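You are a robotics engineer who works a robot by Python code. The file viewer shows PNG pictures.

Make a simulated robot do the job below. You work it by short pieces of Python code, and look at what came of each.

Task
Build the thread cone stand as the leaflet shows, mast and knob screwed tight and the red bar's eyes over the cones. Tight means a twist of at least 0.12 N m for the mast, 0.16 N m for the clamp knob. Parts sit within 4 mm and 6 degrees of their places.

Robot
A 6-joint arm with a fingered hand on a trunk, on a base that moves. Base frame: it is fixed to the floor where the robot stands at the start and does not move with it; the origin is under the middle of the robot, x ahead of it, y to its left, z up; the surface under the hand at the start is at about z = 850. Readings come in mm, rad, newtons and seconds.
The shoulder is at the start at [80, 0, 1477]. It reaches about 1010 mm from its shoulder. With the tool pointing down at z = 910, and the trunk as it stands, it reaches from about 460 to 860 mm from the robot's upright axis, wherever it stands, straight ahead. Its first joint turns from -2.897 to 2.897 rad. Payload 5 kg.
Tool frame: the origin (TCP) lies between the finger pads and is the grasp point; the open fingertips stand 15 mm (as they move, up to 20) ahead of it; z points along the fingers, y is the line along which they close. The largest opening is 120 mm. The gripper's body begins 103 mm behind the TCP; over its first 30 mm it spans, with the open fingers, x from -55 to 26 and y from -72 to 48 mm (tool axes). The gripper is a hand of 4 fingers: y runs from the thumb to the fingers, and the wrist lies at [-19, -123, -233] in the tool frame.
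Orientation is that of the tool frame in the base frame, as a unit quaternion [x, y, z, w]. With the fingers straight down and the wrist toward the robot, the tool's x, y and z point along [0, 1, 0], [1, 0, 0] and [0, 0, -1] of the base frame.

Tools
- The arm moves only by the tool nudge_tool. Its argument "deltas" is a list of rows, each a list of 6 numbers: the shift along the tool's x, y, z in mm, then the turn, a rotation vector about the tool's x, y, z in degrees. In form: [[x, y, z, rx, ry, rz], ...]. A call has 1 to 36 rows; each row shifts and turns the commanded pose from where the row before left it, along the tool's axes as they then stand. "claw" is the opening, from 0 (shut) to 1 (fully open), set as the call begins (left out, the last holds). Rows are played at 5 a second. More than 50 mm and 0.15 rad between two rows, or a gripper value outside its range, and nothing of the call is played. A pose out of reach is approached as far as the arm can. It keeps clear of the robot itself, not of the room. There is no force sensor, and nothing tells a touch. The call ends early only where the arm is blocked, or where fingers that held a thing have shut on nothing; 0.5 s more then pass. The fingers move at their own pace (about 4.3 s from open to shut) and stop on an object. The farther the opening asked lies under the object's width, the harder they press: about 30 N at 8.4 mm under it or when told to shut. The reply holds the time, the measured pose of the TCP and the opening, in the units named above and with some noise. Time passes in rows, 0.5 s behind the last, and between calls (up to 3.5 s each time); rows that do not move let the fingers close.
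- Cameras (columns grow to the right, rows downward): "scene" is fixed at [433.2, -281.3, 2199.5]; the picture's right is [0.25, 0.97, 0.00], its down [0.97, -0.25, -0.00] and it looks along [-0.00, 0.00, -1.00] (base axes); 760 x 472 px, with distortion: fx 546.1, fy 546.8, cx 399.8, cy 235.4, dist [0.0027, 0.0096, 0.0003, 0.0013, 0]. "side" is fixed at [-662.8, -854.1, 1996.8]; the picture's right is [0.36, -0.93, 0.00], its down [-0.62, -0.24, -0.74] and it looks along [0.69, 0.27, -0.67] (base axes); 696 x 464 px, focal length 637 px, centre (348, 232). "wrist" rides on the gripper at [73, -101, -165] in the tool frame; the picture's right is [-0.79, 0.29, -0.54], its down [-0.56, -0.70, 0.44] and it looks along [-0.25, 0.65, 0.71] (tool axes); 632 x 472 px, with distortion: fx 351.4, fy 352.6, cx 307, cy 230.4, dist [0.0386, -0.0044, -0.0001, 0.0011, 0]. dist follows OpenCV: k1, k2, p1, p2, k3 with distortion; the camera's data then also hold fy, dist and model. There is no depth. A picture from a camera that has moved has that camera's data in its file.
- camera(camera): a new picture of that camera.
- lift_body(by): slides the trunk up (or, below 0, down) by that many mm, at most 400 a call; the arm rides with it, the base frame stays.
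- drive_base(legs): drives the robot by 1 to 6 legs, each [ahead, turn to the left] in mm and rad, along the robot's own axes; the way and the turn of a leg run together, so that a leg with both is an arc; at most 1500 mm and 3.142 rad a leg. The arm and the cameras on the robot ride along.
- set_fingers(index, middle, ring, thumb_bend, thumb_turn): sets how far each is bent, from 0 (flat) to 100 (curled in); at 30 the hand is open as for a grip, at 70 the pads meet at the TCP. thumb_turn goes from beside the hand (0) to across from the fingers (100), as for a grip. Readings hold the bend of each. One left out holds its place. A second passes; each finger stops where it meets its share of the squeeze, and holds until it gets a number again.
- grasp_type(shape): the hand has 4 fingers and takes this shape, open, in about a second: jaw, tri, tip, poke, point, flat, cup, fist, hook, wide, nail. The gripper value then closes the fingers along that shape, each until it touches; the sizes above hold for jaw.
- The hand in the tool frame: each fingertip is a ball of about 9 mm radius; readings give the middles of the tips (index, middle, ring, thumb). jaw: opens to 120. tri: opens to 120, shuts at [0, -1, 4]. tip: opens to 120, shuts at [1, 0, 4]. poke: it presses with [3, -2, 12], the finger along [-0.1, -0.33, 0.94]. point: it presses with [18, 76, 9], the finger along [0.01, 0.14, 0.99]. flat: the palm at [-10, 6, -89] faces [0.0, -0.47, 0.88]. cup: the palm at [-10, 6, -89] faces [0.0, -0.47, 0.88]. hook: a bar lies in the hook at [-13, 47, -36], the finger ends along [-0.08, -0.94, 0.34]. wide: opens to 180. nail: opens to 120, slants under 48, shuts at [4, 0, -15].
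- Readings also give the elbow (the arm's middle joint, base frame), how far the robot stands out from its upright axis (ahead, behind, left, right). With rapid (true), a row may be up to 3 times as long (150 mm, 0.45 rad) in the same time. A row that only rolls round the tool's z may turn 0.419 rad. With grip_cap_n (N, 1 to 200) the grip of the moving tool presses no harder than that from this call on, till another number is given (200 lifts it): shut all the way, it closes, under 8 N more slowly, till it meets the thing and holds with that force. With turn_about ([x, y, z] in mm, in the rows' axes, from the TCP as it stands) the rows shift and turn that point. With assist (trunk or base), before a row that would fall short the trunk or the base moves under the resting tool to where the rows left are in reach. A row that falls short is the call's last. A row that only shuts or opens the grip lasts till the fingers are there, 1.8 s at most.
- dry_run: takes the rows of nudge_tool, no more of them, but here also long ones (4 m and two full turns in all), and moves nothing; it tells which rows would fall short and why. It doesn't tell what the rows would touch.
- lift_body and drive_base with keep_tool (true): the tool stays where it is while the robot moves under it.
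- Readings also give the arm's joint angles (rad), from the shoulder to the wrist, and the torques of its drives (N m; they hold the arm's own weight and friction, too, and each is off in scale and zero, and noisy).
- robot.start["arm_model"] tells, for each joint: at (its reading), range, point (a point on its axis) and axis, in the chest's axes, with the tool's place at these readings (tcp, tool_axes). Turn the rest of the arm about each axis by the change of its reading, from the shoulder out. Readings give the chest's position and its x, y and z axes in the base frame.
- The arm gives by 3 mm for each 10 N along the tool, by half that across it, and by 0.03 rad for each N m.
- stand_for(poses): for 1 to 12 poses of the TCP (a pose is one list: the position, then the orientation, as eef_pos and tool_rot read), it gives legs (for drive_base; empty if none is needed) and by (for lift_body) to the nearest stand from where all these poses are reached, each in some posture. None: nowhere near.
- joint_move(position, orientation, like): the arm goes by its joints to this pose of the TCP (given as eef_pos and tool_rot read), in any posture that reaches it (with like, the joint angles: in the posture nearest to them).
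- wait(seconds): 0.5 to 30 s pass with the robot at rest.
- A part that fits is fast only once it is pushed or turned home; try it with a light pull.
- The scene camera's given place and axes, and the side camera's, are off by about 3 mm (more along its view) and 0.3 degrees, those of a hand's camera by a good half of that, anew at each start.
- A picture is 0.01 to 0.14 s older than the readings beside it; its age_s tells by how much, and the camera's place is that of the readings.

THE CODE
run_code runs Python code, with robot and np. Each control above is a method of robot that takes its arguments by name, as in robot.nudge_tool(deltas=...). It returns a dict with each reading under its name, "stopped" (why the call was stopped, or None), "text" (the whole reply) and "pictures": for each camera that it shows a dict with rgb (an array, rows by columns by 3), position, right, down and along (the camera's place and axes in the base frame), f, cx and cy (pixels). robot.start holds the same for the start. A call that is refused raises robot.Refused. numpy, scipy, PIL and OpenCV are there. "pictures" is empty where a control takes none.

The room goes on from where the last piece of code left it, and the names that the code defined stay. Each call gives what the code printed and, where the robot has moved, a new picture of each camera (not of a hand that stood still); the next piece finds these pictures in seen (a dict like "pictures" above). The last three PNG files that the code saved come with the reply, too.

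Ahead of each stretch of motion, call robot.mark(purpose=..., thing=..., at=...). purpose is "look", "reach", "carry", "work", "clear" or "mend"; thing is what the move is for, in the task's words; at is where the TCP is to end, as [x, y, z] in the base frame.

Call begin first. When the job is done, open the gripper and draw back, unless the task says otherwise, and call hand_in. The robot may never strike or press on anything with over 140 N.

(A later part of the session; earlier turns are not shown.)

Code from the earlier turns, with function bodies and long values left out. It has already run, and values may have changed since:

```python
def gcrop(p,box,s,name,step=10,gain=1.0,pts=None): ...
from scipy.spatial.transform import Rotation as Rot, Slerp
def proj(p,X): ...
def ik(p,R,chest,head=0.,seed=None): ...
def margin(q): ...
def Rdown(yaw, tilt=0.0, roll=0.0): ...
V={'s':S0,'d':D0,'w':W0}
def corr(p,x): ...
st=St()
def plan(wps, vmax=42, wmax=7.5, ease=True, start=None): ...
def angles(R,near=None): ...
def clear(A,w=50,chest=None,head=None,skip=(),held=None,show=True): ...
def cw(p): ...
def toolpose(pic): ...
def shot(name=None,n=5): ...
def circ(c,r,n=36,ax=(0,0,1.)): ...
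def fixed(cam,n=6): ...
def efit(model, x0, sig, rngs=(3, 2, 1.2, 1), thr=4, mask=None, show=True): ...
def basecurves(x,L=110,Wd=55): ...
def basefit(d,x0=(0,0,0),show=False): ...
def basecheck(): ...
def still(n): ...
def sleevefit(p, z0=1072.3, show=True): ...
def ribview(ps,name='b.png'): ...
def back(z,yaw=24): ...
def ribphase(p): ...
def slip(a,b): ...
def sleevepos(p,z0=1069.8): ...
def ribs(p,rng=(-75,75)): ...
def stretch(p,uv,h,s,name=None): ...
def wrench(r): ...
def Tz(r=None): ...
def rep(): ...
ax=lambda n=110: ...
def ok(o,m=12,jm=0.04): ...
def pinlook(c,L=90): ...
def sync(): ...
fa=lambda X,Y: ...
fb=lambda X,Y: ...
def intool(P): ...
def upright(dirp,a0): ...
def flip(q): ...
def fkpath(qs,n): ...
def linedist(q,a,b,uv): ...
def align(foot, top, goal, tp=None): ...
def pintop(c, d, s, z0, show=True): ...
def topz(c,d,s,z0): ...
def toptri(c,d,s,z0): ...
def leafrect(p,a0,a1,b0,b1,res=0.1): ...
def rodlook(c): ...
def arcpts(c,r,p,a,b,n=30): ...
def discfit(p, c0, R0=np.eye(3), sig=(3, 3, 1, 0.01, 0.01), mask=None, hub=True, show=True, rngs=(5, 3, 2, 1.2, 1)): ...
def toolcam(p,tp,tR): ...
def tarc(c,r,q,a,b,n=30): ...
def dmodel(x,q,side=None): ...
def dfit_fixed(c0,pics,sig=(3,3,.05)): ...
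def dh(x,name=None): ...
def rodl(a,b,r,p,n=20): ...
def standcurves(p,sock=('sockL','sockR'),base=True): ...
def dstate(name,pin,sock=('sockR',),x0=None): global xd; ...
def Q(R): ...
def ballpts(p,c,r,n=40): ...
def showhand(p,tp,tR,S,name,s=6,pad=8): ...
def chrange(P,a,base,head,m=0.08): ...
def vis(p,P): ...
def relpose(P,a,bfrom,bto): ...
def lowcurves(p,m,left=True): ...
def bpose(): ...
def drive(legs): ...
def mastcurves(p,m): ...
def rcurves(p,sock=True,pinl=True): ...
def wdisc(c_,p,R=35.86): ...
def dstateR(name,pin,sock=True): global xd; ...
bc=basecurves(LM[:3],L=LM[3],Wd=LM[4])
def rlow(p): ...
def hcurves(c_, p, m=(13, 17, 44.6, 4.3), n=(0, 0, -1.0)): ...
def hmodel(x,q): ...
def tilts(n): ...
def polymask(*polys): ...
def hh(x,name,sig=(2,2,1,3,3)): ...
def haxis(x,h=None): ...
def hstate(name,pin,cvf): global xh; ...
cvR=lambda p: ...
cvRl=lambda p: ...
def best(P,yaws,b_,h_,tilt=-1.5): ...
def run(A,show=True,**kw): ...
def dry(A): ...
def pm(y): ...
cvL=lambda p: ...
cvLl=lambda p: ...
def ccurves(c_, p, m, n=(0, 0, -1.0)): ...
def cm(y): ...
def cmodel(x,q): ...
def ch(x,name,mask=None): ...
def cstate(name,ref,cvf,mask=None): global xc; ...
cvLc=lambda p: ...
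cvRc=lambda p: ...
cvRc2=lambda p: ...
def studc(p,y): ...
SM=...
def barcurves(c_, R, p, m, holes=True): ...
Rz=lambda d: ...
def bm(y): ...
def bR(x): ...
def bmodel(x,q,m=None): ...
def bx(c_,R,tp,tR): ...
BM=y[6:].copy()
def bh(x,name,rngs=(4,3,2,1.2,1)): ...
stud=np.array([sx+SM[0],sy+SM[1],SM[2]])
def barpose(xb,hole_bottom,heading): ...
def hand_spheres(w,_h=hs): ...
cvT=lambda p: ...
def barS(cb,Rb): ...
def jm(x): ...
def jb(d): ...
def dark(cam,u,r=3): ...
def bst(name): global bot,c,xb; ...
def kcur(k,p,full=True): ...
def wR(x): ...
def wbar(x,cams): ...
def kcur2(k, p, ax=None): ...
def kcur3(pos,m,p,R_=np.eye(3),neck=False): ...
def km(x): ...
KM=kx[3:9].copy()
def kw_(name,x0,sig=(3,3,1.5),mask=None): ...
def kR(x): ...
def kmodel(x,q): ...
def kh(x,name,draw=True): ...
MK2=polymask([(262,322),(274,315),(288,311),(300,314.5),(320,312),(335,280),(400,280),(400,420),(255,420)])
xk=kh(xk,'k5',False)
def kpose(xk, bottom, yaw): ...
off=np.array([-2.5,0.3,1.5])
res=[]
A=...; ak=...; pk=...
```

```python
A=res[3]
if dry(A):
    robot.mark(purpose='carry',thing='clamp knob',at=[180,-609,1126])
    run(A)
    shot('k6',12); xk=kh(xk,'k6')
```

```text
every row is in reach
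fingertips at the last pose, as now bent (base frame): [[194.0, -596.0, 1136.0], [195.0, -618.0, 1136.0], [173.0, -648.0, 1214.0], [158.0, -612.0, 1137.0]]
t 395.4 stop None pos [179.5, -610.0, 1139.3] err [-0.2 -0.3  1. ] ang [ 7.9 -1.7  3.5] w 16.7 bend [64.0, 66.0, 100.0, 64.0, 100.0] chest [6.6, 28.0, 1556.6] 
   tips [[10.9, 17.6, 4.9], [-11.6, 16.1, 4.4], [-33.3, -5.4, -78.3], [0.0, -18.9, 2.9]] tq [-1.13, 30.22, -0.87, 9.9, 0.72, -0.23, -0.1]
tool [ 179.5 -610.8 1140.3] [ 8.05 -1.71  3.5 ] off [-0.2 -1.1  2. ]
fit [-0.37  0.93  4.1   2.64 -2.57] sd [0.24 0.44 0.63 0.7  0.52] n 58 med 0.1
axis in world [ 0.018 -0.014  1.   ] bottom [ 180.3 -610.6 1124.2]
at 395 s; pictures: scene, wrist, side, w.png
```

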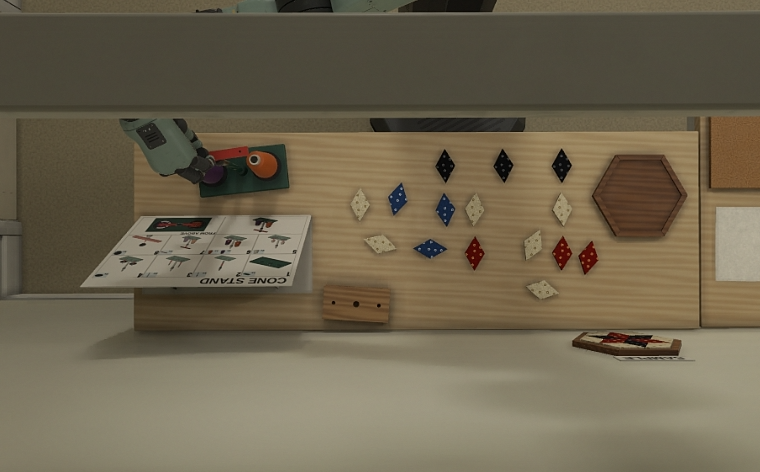

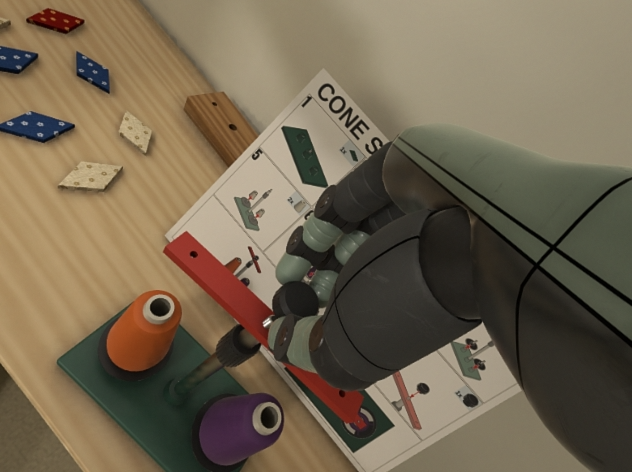

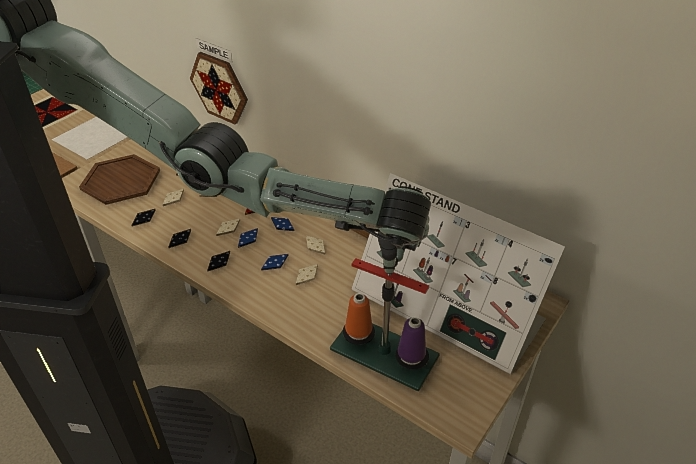

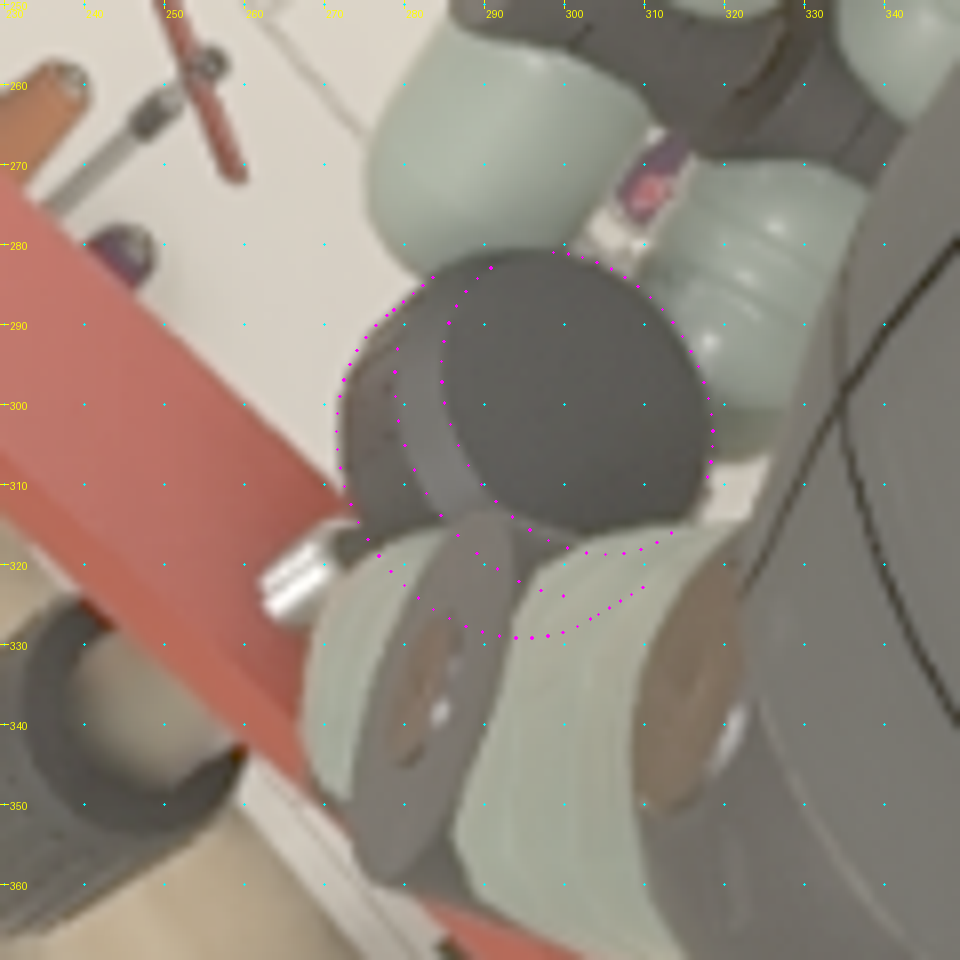

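```python
MT=np.maximum(polymask([(262,345),(268,322),(268,290),(272,255),(285,230),(320,185),(400,120),(632,120),(632,472),(560,440),(478,328),(420,362),(360,396),(325,390),(275,368)]),0)
def wcurves(p,wb): return barcurves(wb[:3],Rz(wb[3]),p,BM,holes=False)+[circ(wb[:3]+Rz(wb[3])@[s*65,0,0],BM[4],16) for s in (1,-1)]
def regk(name,wb0,mask=None,draw=True,base=('left','near'),hs=3):
    pic=V[name]; p0=cw(pic); mask=MT if mask is None else mask
    fixc=cvT(p0)+[bc[k] for k in base]
    # drop points hidden by the bar
    def hidden(P):
        t=(1096.8-p0['position'][2])/(P[:,2]-p0['position'][2]); Q=(p0['position']+t[:,None]*(P-p0['position'])-wb0[:3])@Rz(wb0[3]); return (abs(Q[:,0])<85)&(abs(Q[:,1])<13.5)
    fc=[]
    for k in fixc:
        h=hidden(k); idx=np.where(~h)[0]
        for seg in np.split(idx,np.where(np.diff(idx)>1)[0]+1):
            if len(seg)>2: fc.append(k[seg])
    def m(x):
        c_=corr(p0,x[:6]); return [(p0,proj(c_,k)) for k in fc+wcurves(p0,x[6:])]
    x=efit(m,np.r_[np.zeros(6),wb0],np.r_[1,1,1,.13,.13,.13,.3,.3,.3,hs],mask=mask,thr=2.5,rngs=(4,3,2,1.2,1))
    c_=corr(p0,x[:6]); c_['tp'],c_['tR']=toolpose(corr(pic,x[:6])); c_['wb']=x[6:]
    print('   tool',c_['tp'].round(2),angles(c_['tR']).round(2),'bar',x[6:].round(2))
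    if draw: gcrop(p0,(40,200,400,472),3.5,'/tmp/w.png',step=20,gain=1.5,pts=np.vstack([k[1] for k in m(x)]))
    return c_
wb=np.array([178.5,-609.2,1100.7,83.2])
c=regk('k6',wb)
xk=np.array([-0.3,0.95,4.25,2.2,-2.9])
def kb(c,xk): return c['tp']+c['tR']@(xk[:3]-kR(xk)[:,2]*12)
print(kb(c,xk)-stud,(c['tR']@kR(xk))[:,2])
gcrop(c,(245,295,295,345),18,'w2.png',gain=1.6,pts=np.vstack([proj(c,k) for k in studc(c,SM)+[circ(kb(c,xk)*[1,1,0]+[0,0,stud[2]],0.3,6)]]))
```

```text
fit [  -1.03    1.2    -0.11    0.11    0.14    0.11  178.42 -609.8  1100.33   83.46] sd [0.22 0.25 0.27 0.05 0.04 0.05 0.14 0.09 0.24 0.08] n 298 med 0.12
   tool [ 178.74 -610.77 1139.59] [ 7.96 -1.89  3.51] bar [ 178.42 -609.8  1100.33   83.46]
[ 1.211 -1.553 12.192] [ 0.007 -0.01   1.   ]
at 395 s; pictures: w.png, w2.png
```

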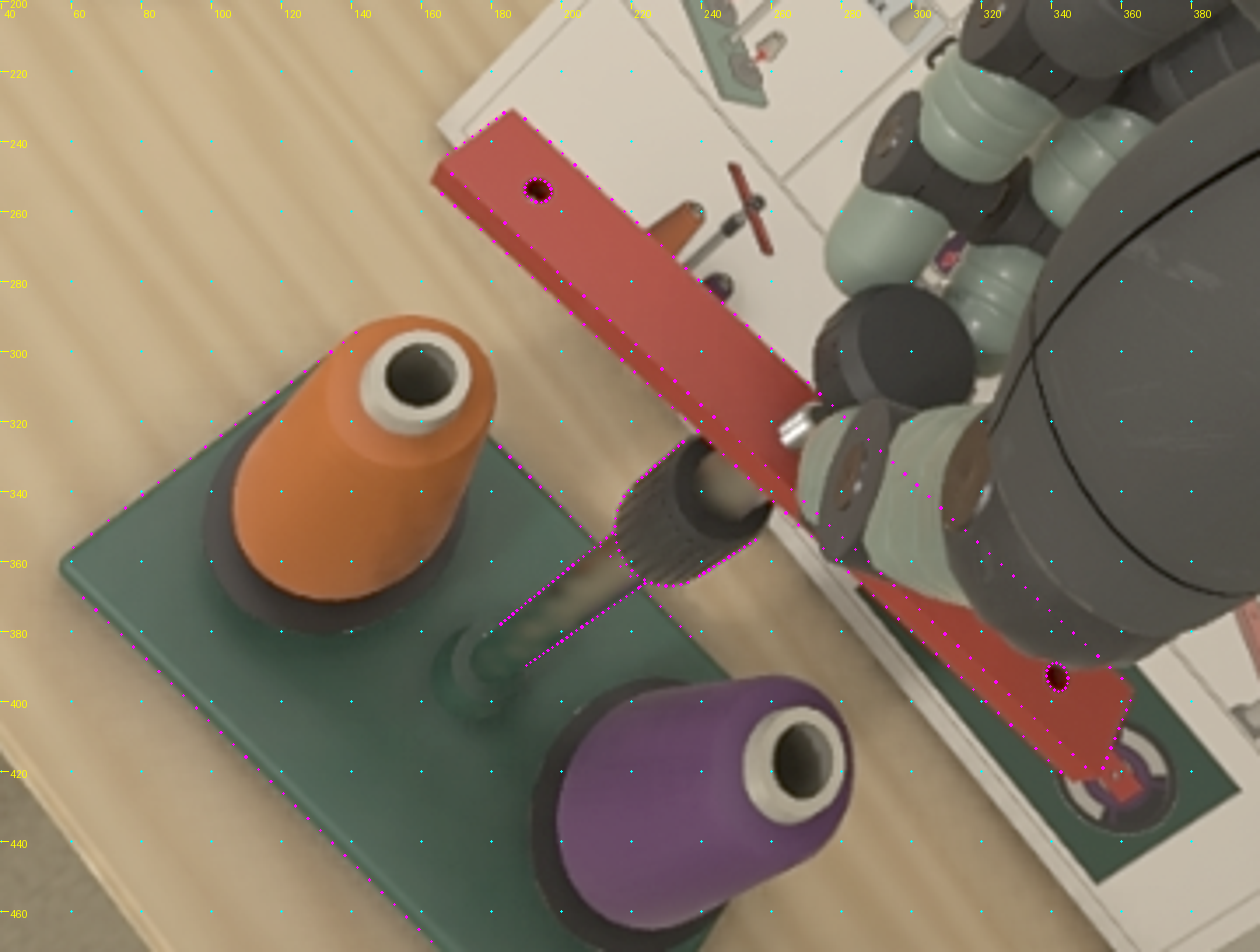

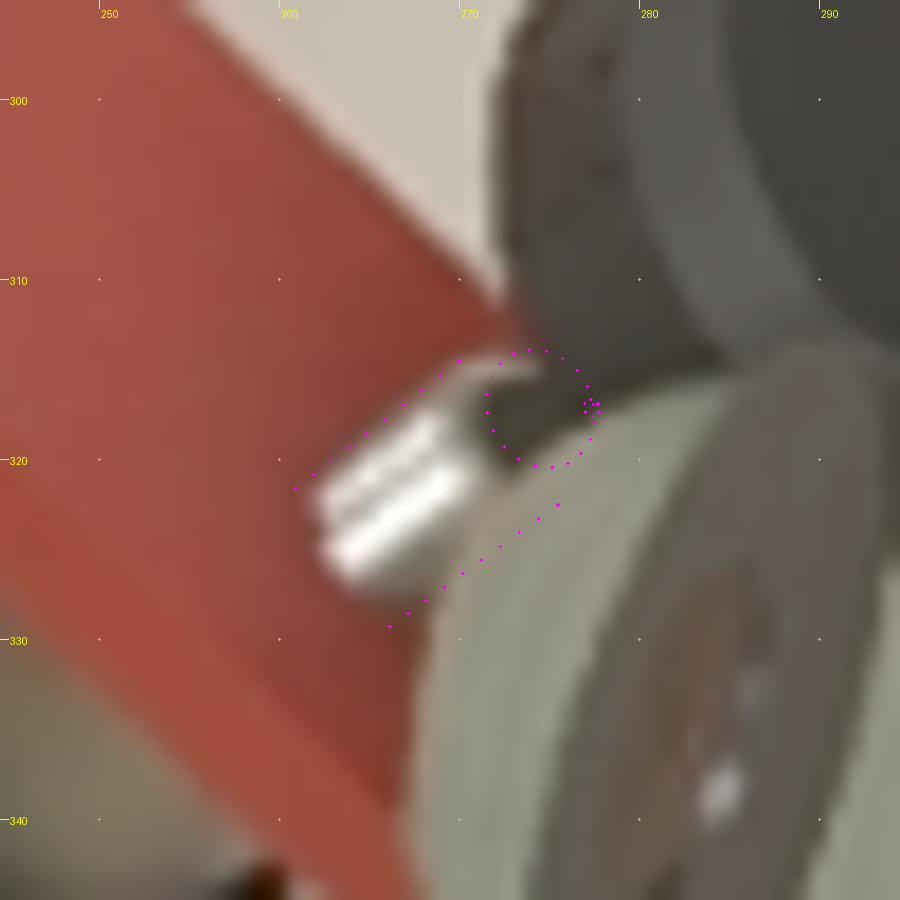

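```python
wb=c['wb'].copy(); stud2=np.array([178.5,-609.25,1111.1])
def kgoal(c,xk,bottom,yaw=None,g=0.85):
    a0=angles(c['tR']); p_,a_=kpose(xk,bottom,a0[0]); d=p_-c['tp']; d[:2]*=g
    return st.p+d, st.a+np.r_[0,(a_-a0)[1:]]
p1,a1=kgoal(c,xk,stud2+[0,0,2.5]); print(p1,a1)
run(np.array([np.r_[st.p+(p1-st.p)*[k2,k2,k],st.a+(a1-st.a)*k2] for k,k2 in ((0.4,0.6),(0.8,1),(1,1))]))
def kst(name,mask=None):
    global xk,c
    shot(name,12); x_=kh(xk,name,False); c=regk(name,wb,mask=mask); print('bottom-stud',(kb(c,x_)-stud2).round(2),'with old xk',(kb(c,xk)-stud2).round(2),'axis',(c['tR']@kR(x_))[:,2].round(3),'Tz',round(Tz(),2)); return x_
x_=kst('k7')
```

```text
[ 178.57  -608.42  1128.489] [ 7.951 -1.914  2.915]
t 396.4 stop None pos [177.4, -607.5, 1129.5] err [-1.2  0.9  1. ] ang [ 7.8 -1.7  2.9] w 16.7 bend [64.0, 65.0, 100.0, 64.0, 100.0] chest [6.5, 28.1, 1556.6] 
   tips [[10.9, 17.6, 4.9], [-11.6, 16.1, 4.4], [-33.3, -5.4, -78.3], [0.0, -18.9, 2.9]] tq [-1.36, 30.39, -0.71, 9.35, 0.81, -0.25, -0.04]
tool [ 176.6 -609.9 1130.2] [ 7.79 -1.82  2.71] off [-2.  -1.5  1.7]
fit [-0.42  0.96  4.15  2.35 -2.49] sd [0.23 0.43 0.62 0.7  0.52] n 58 med 0.1
axis in world [ 0.01  -0.003  1.   ] bottom [ 177.6 -610.  1114. ]
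fit [  -1.65    0.64    0.08    0.24    0.07    0.15  178.44 -609.88 1099.94   83.28] sd [0.21 0.24 0.27 0.05 0.04 0.05 0.14 0.1  0.23 0.08] n 270 med 0.11
   tool [ 176.29 -608.67 1129.3 ] [ 7.77 -2.08  2.82] bar [ 178.44 -609.88 1099.94   83.28]
bottom-stud [-1.14  0.59  2.07] with old xk [-1.12  0.62  1.97] axis [ 0.006 -0.005  1.   ] Tz -0.15
at 396 s; pictures: scene, wrist, side, w.png
```

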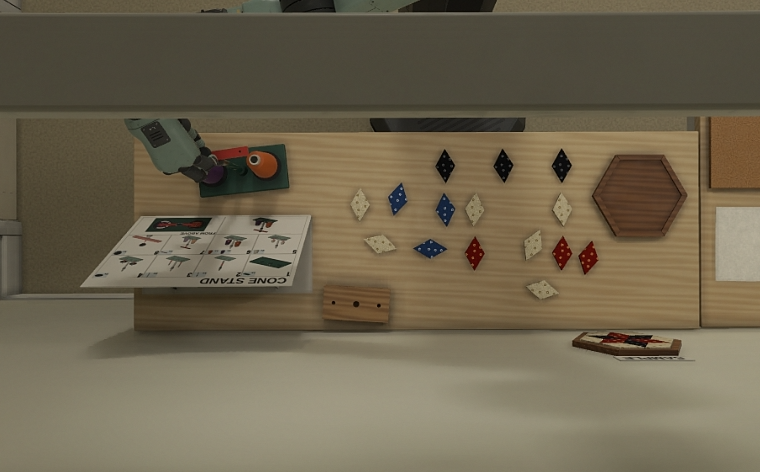

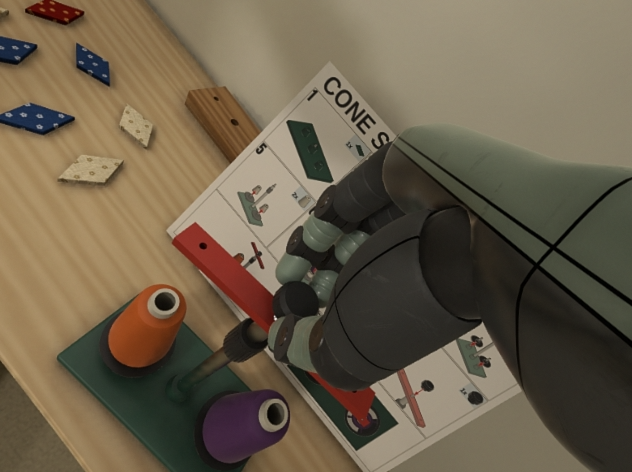

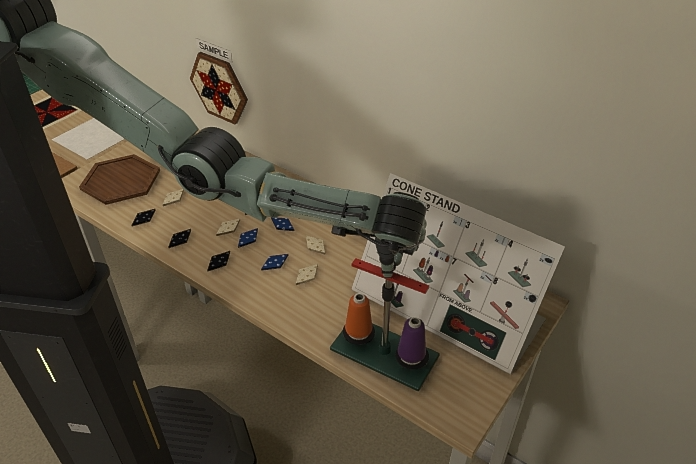

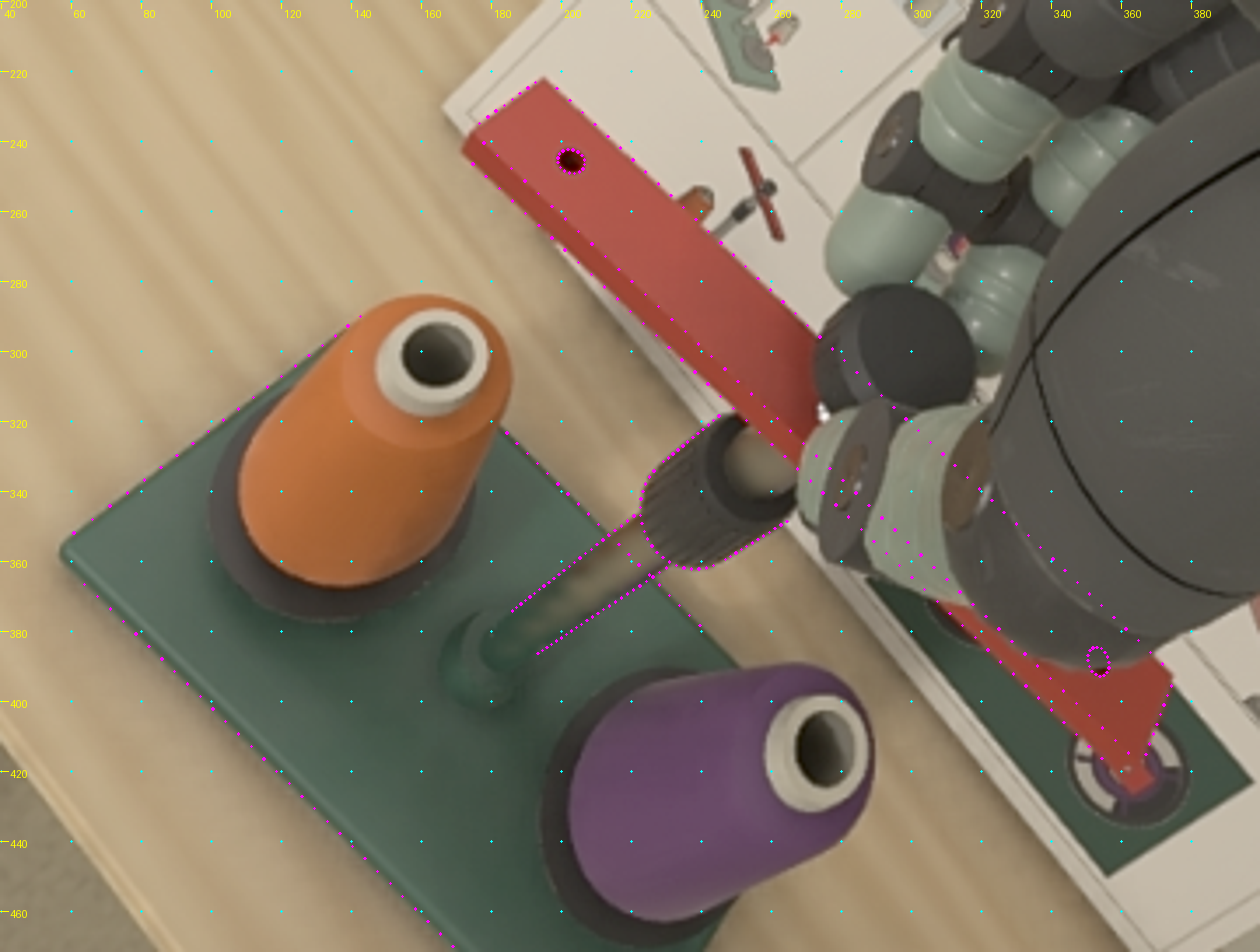

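```python
run(np.array([np.r_[st.p+d,st.a] for d in ([0.7,-0.4,-0.8],[0.7,-0.4,-2.0])]))
x_=kst('k8')
```

```text
t 397.4 stop None pos [175.1, -609.3, 1127.8] err [-4.2 -0.5  1.3] ang [ 7.8 -1.7  2.9] w 16.7 bend [64.0, 65.0, 100.0, 64.0, 100.0] chest [6.5, 28.5, 1556.6] 
   tips [[10.9, 17.6, 4.9], [-11.6, 16.1, 4.4], [-33.3, -5.4, -78.3], [0.0, -18.9, 2.9]] tq [-0.6, 30.15, -0.9, 9.73, 0.76, -0.08, -0.2]
tool [ 176.7 -607.6 1129.3] [ 7.89 -1.97  2.7 ] off [-2.6  1.2  2.8]
fit [-0.4   0.96  4.12  2.37 -2.45] sd [0.24 0.44 0.63 0.7  0.52] n 58 med 0.11
axis in world [ 0.008 -0.003  1.   ] bottom [ 177.7 -607.6 1113.2]
fit [  -0.12    2.4     0.22    0.07   -0.01    0.1   178.44 -609.86 1100.09   83.36] sd [0.21 0.25 0.26 0.05 0.04 0.05 0.15 0.09 0.23 0.09] n 269 med 0.12
   tool [ 175.51 -608.8  1127.9 ] [ 7.86 -2.05  2.79] bar [ 178.44 -609.86 1100.09   83.36]
bottom-stud [-1.94  0.47  0.7 ] with old xk [-1.91  0.48  0.57] axis [ 0.006 -0.005  1.   ] Tz -0.29
at 397 s; pictures: scene, wrist, side, w.png
```

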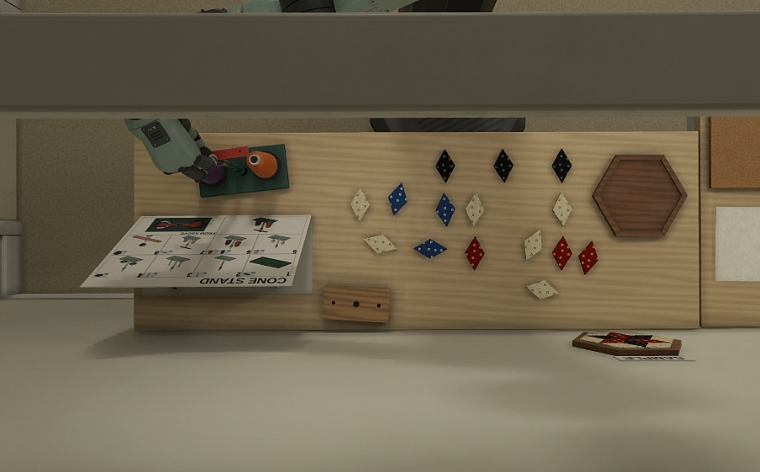

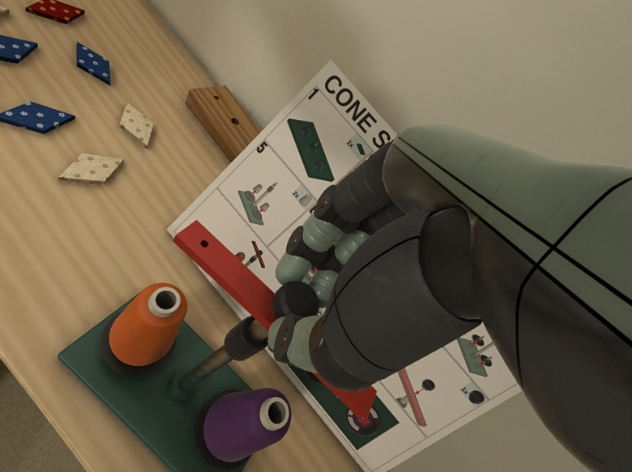

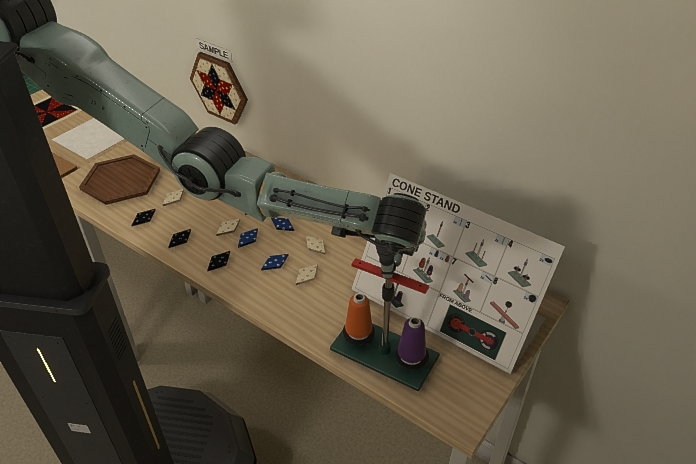

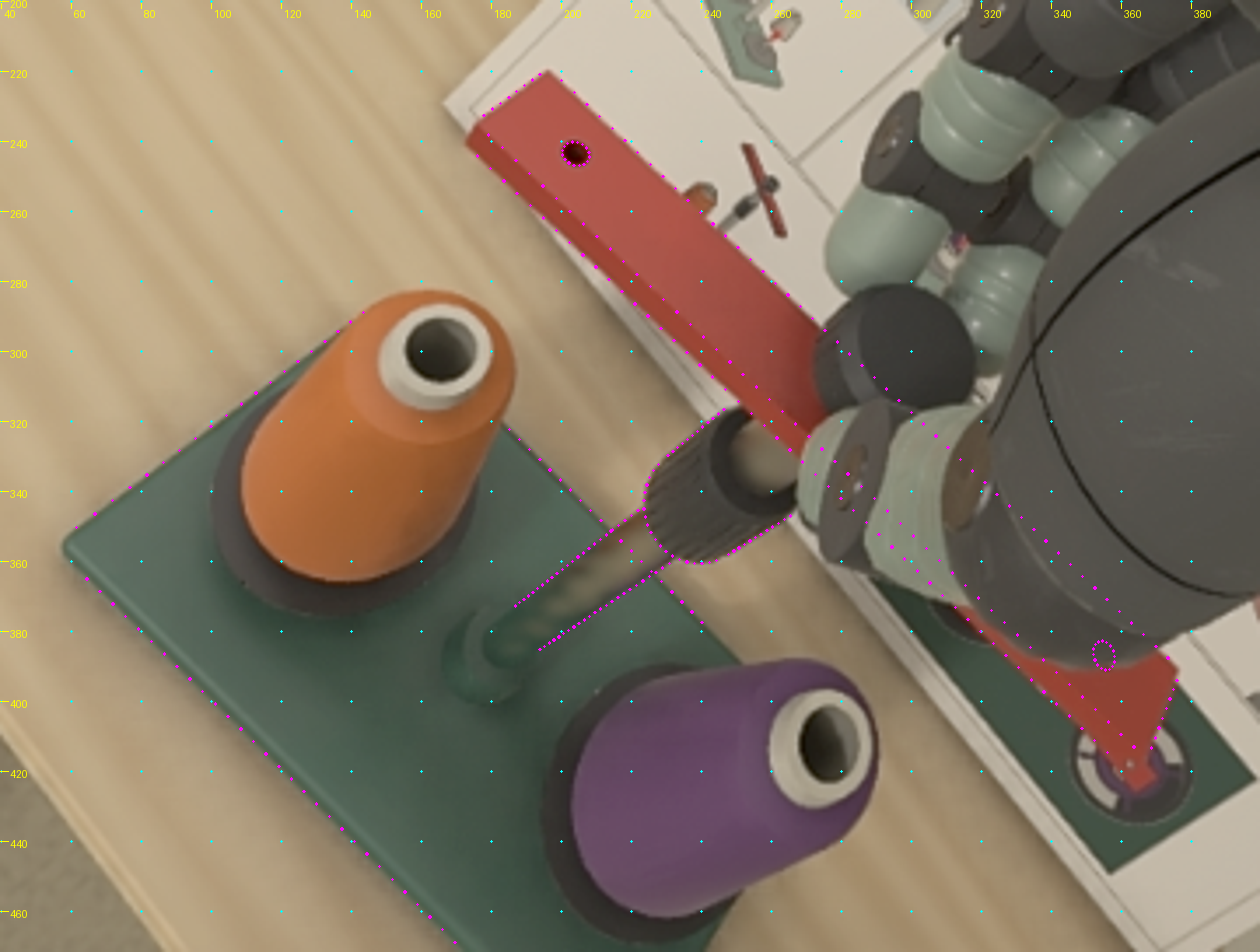

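```python
run(np.array([np.r_[st.p+d,st.a] for d in ([1.35,-0.3,-0.1],)]))
x_=kst('k9')
```

```text
t 397.8 stop None pos [178.9, -609.0, 1128.0] err [-1.7  0.1  1.6] ang [ 7.8 -1.7  2.9] w 16.7 bend [64.0, 65.0, 100.0, 64.0, 100.0] chest [6.6, 28.3, 1556.6] 
   tips [[10.9, 17.6, 4.9], [-11.6, 16.1, 4.4], [-33.3, -5.4, -78.3], [0.0, -18.9, 2.9]] tq [-0.67, 29.67, -0.87, 9.64, 0.77, -0.16, -0.04]
tool [ 177.5 -609.4 1128.9] [ 7.83 -1.82  2.82] off [-3.2 -0.3  2.5]
fit [-0.42  0.95  4.14  2.37 -2.45] sd [0.24 0.44 0.63 0.7  0.51] n 58 med 0.12
axis in world [ 0.01  -0.005  1.   ] bottom [ 178.4 -609.4 1112.8]
fit [  -0.84    1.37    1.26    0.15    0.14    0.09  178.44 -609.84 1100.09   83.29] sd [0.21 0.25 0.26 0.05 0.04 0.05 0.14 0.09 0.23 0.08] n 274 med 0.11
   tool [ 177.77 -609.78 1127.35] [ 7.77 -2.04  2.83] bar [ 178.44 -609.84 1100.09   83.29]
bottom-stud [ 0.31 -0.52  0.13] with old xk [ 0.34 -0.49  0.02] axis [ 0.007 -0.006  1.   ] Tz -0.13
at 398 s; pictures: scene, wrist, side, w.png
```

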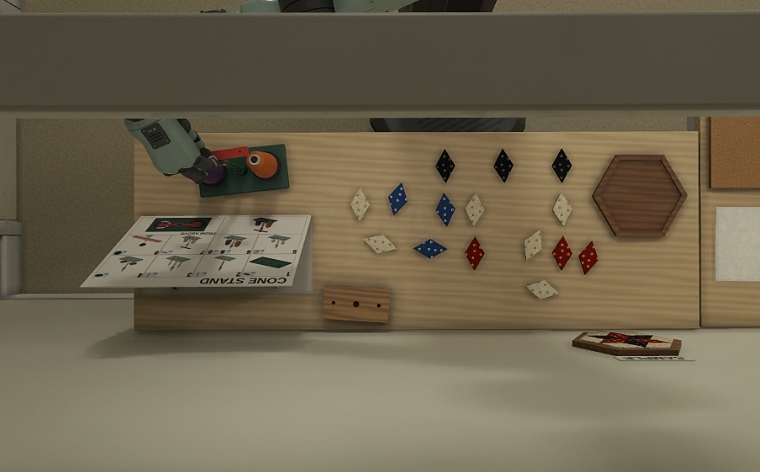

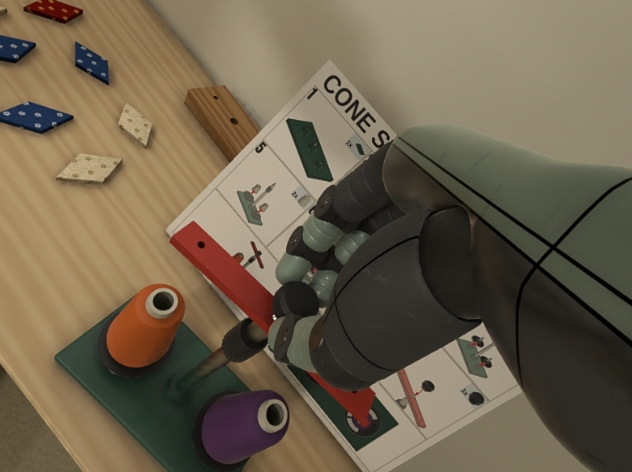

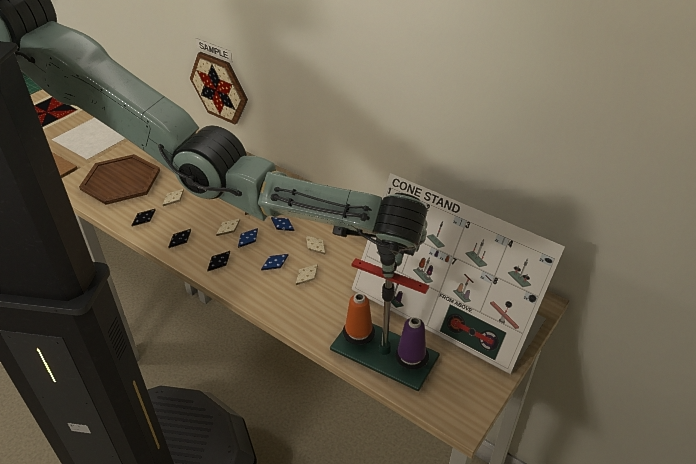

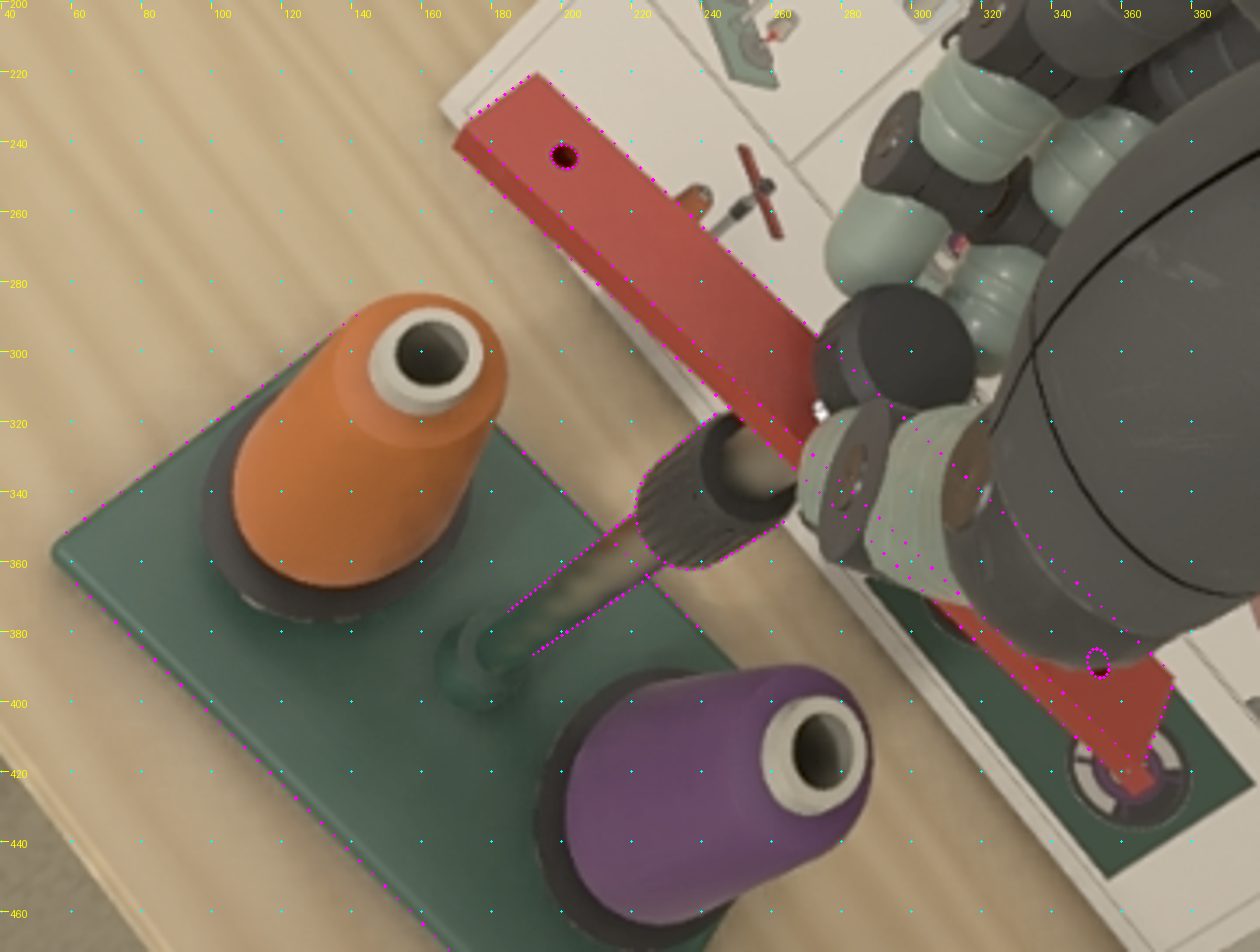

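```python
run(np.array([np.r_[st.p+d,st.a] for d in ([-0.1,0.1,-1.2],[-0.15,0.2,-2.3],[-0.15,0.2,-3.2])]))
x_=kst('k10')
```

```text
t 398.7 stop None pos [177.0, -609.4, 1124.6] err [-3.5 -0.5  1.4] ang [ 7.8 -1.7  2.8] w 16.7 bend [64.0, 65.0, 100.0, 64.0, 100.0] chest [6.5, 28.2, 1556.6] 
   tips [[10.9, 17.6, 4.9], [-11.6, 16.1, 4.4], [-33.3, -5.4, -78.3], [0.0, -18.9, 2.9]] tq [-0.79, 29.42, -0.74, 9.26, 0.85, -0.1, -0.12]
tool [ 177.3 -610.4 1125.5] [ 7.89 -1.88  2.77] off [-3.2 -1.5  2.3]
fit [-0.4   0.99  4.17  2.39 -2.42] sd [0.24 0.43 0.62 0.7  0.5 ] n 58 med 0.12
axis in world [ 0.01  -0.005  1.   ] bottom [ 178.3 -610.4 1109.4]
fit [  -1.62    0.72    0.59    0.13    0.11    0.07  178.43 -609.87 1100.02   83.38] sd [0.2  0.23 0.26 0.04 0.04 0.05 0.14 0.09 0.23 0.08] n 268 med 0.1
   tool [ 177.16 -609.68 1124.24] [ 7.85 -2.06  2.78] bar [ 178.43 -609.87 1100.02   83.38]
bottom-stud [-0.27 -0.41 -3.01] with old xk [-0.26 -0.4  -3.08] axis [ 0.006 -0.005  1.   ] Tz -0.21
at 399 s; pictures: scene, wrist, side, w.png
```

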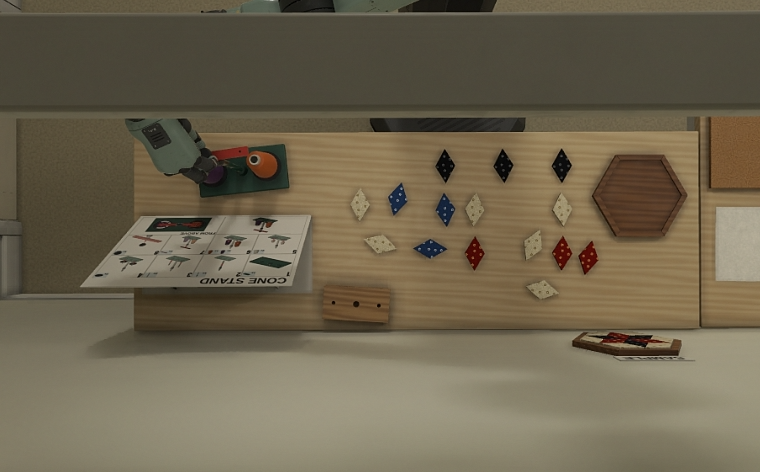

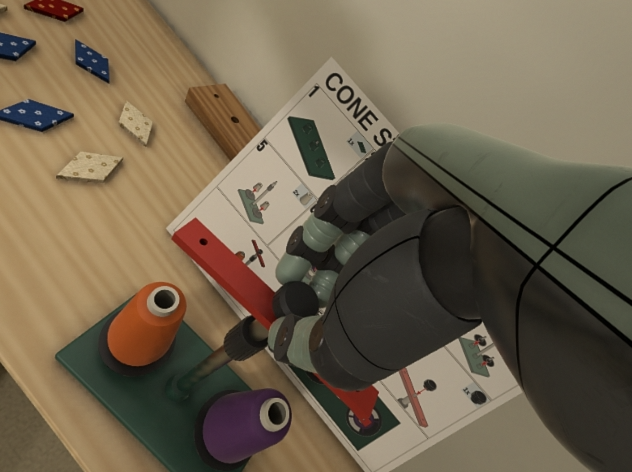

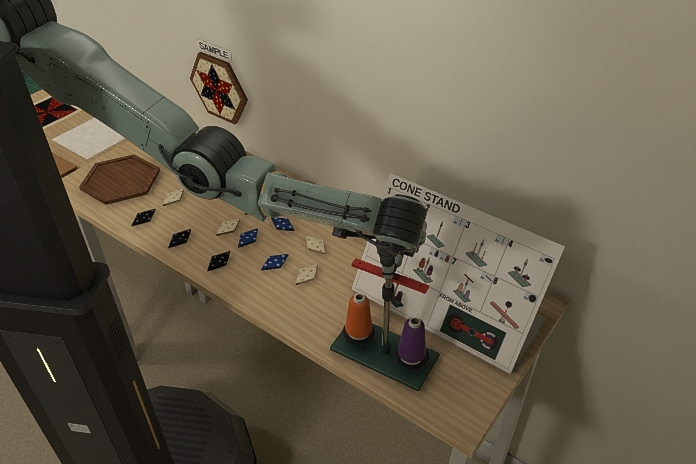

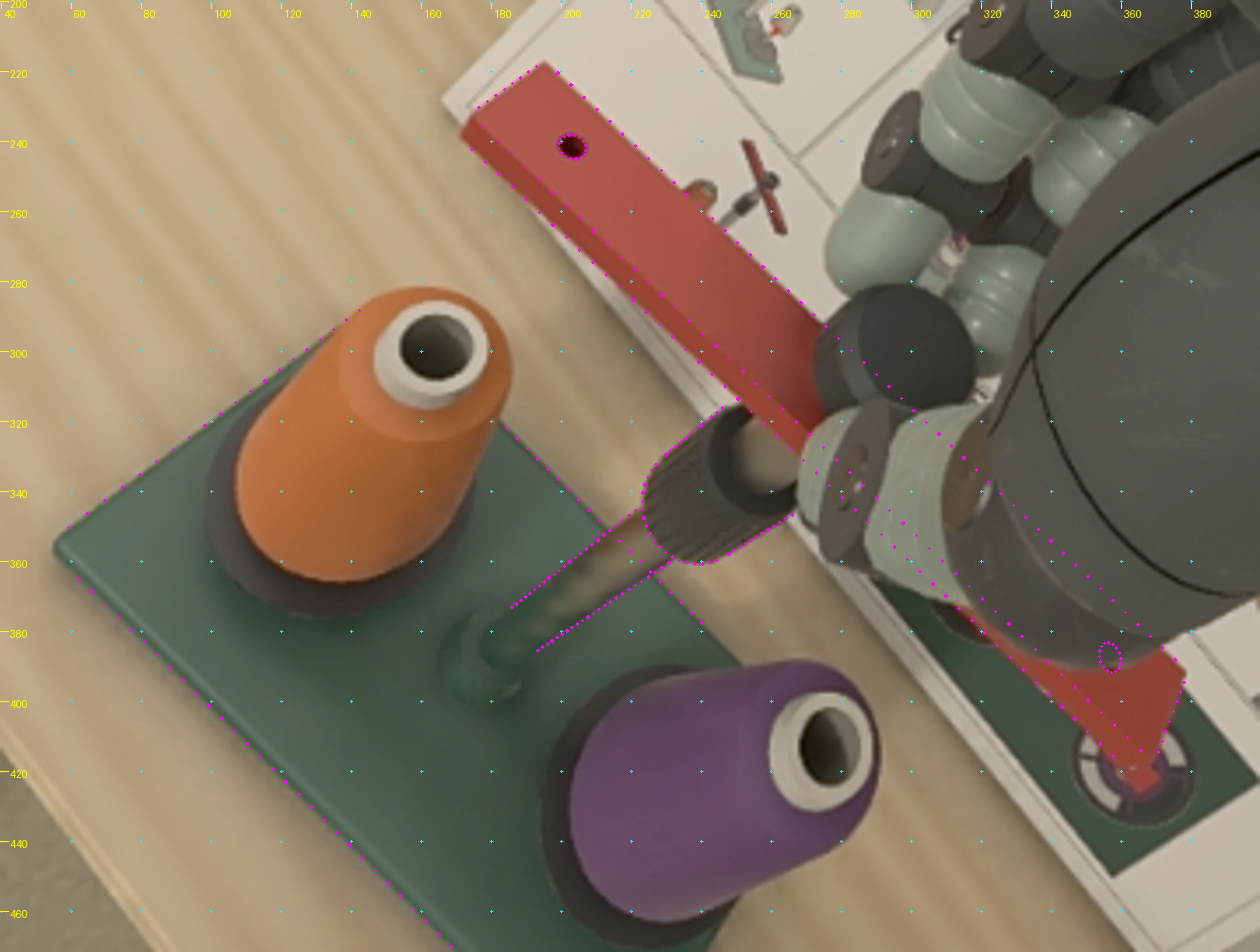

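```python
run(np.array([np.r_[st.p+d,st.a] for d in ([0,0,-1.3],[0,0,-2.6])]))
x_=kst('k11')
```

```text
t 399.4 stop None pos [177.5, -608.1, 1122.9] err [-3.   0.8  2.3] ang [ 7.8 -1.7  2.8] w 16.7 bend [64.0, 65.0, 100.0, 64.0, 100.0] chest [6.5, 28.3, 1556.6] 
   tips [[10.9, 17.6, 4.9], [-11.6, 16.1, 4.4], [-33.3, -5.4, -78.3], [0.0, -18.9, 2.9]] tq [-0.97, 29.6, -0.8, 10.45, 0.83, -0.19, -0.13]
tool [ 177.6 -610.3 1123.1] [ 7.8  -1.86  2.74] off [-2.9 -1.4  2.5]
fit [-0.34  0.84  4.01  2.62 -2.47] sd [0.23 0.42 0.61 0.7  0.52] n 58 med 0.11
axis in world [ 0.014 -0.003  1.   ] bottom [ 178.4 -610.3 1107.1]
fit [  -1.57    0.62    0.56    0.16    0.06    0.09  178.47 -609.9  1100.01   83.32] sd [0.21 0.24 0.26 0.05 0.04 0.05 0.15 0.09 0.23 0.09] n 263 med 0.12
   tool [ 177.5  -609.3  1121.86] [ 7.79 -2.04  2.81] bar [ 178.47 -609.9  1100.01   83.32]
bottom-stud [-0.13 -0.01 -5.22] with old xk [ 0.07 -0.02 -5.46] axis [ 0.011 -0.004  1.   ] Tz -0.24
at 399 s; pictures: scene, wrist, side, w.png
```

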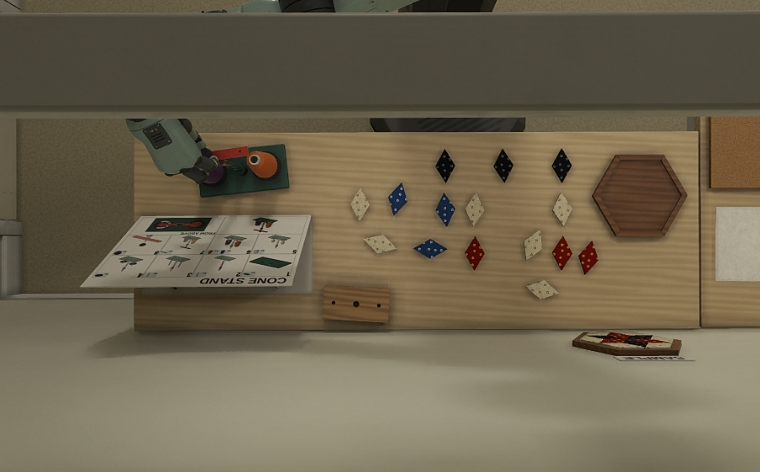

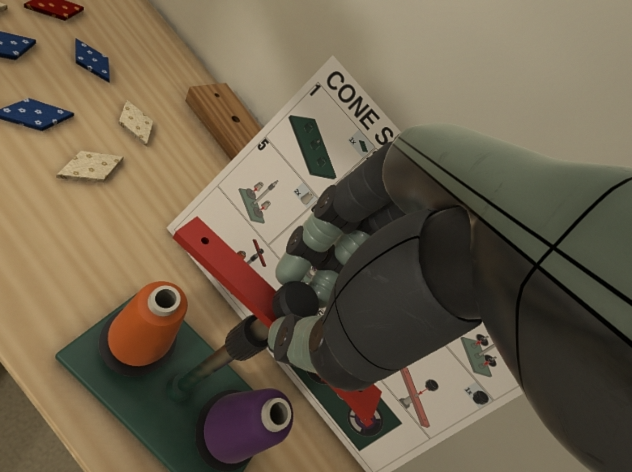

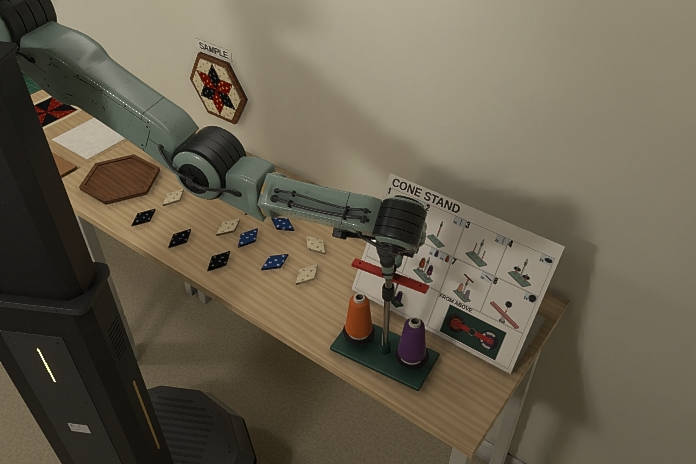

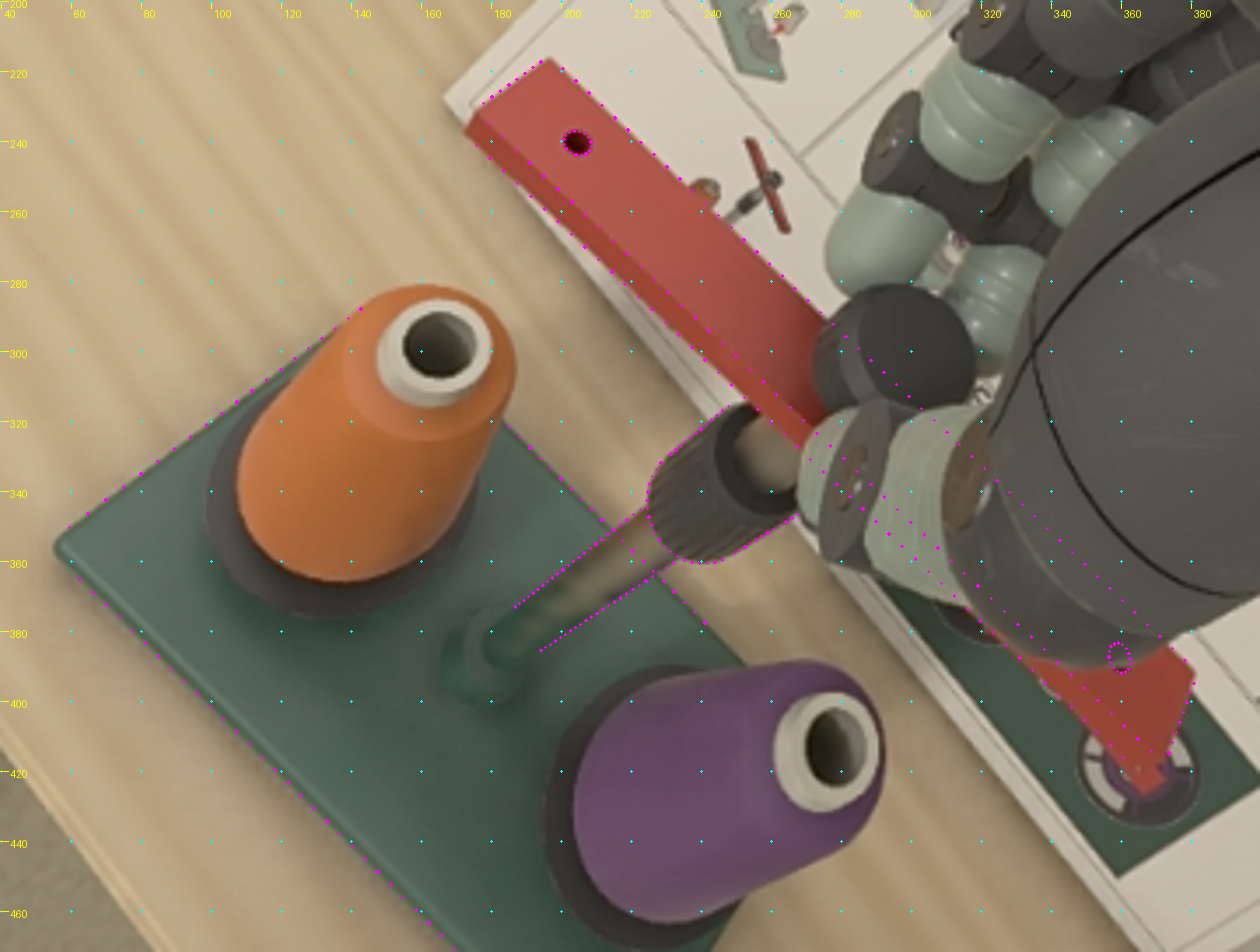

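```python
run(np.array([np.r_[st.p+d,st.a] for d in ([0,0,-1.3],[0,0,-2.5])]))
x_=kst('k12')
```

```text
t 399.9 stop None pos [177.6, -608.2, 1120.5] err [-2.9  0.7  2.4] ang [ 7.8 -1.8  3. ] w 16.7 bend [64.0, 66.0, 100.0, 64.0, 100.0] chest [6.5, 28.4, 1556.6] 
   tips [[10.9, 17.6, 4.9], [-11.6, 16.1, 4.4], [-33.3, -5.4, -78.3], [0.0, -18.9, 2.9]] tq [-0.54, 29.03, -0.77, 9.41, 0.73, 0.04, -0.19]
tool [ 177.6 -609.9 1120.6] [ 7.8  -1.86  2.82] off [-2.9 -1.   2.5]
fit [-0.27  0.79  3.74  2.13 -2.61] sd [0.23 0.42 0.6  0.71 0.53] n 58 med 0.14
axis in world [ 0.005 -0.003  1.   ] bottom [ 178.4 -609.9 1104.9]
fit [  -1.42    0.39    0.19    0.11    0.17    0.08  178.46 -609.87 1099.97   83.26] sd [0.21 0.23 0.25 0.05 0.04 0.05 0.15 0.09 0.23 0.09] n 261 med 0.11
   tool [ 177.43 -609.27 1119.95] [ 7.72 -2.06  2.8 ] bar [ 178.46 -609.87 1099.97   83.26]
bottom-stud [-0.16  0.05 -6.86] with old xk [ 0.01  0.01 -7.37] axis [ 0.002 -0.003  1.   ] Tz -0.25
at 400 s; pictures: scene, wrist, side, w.png
```

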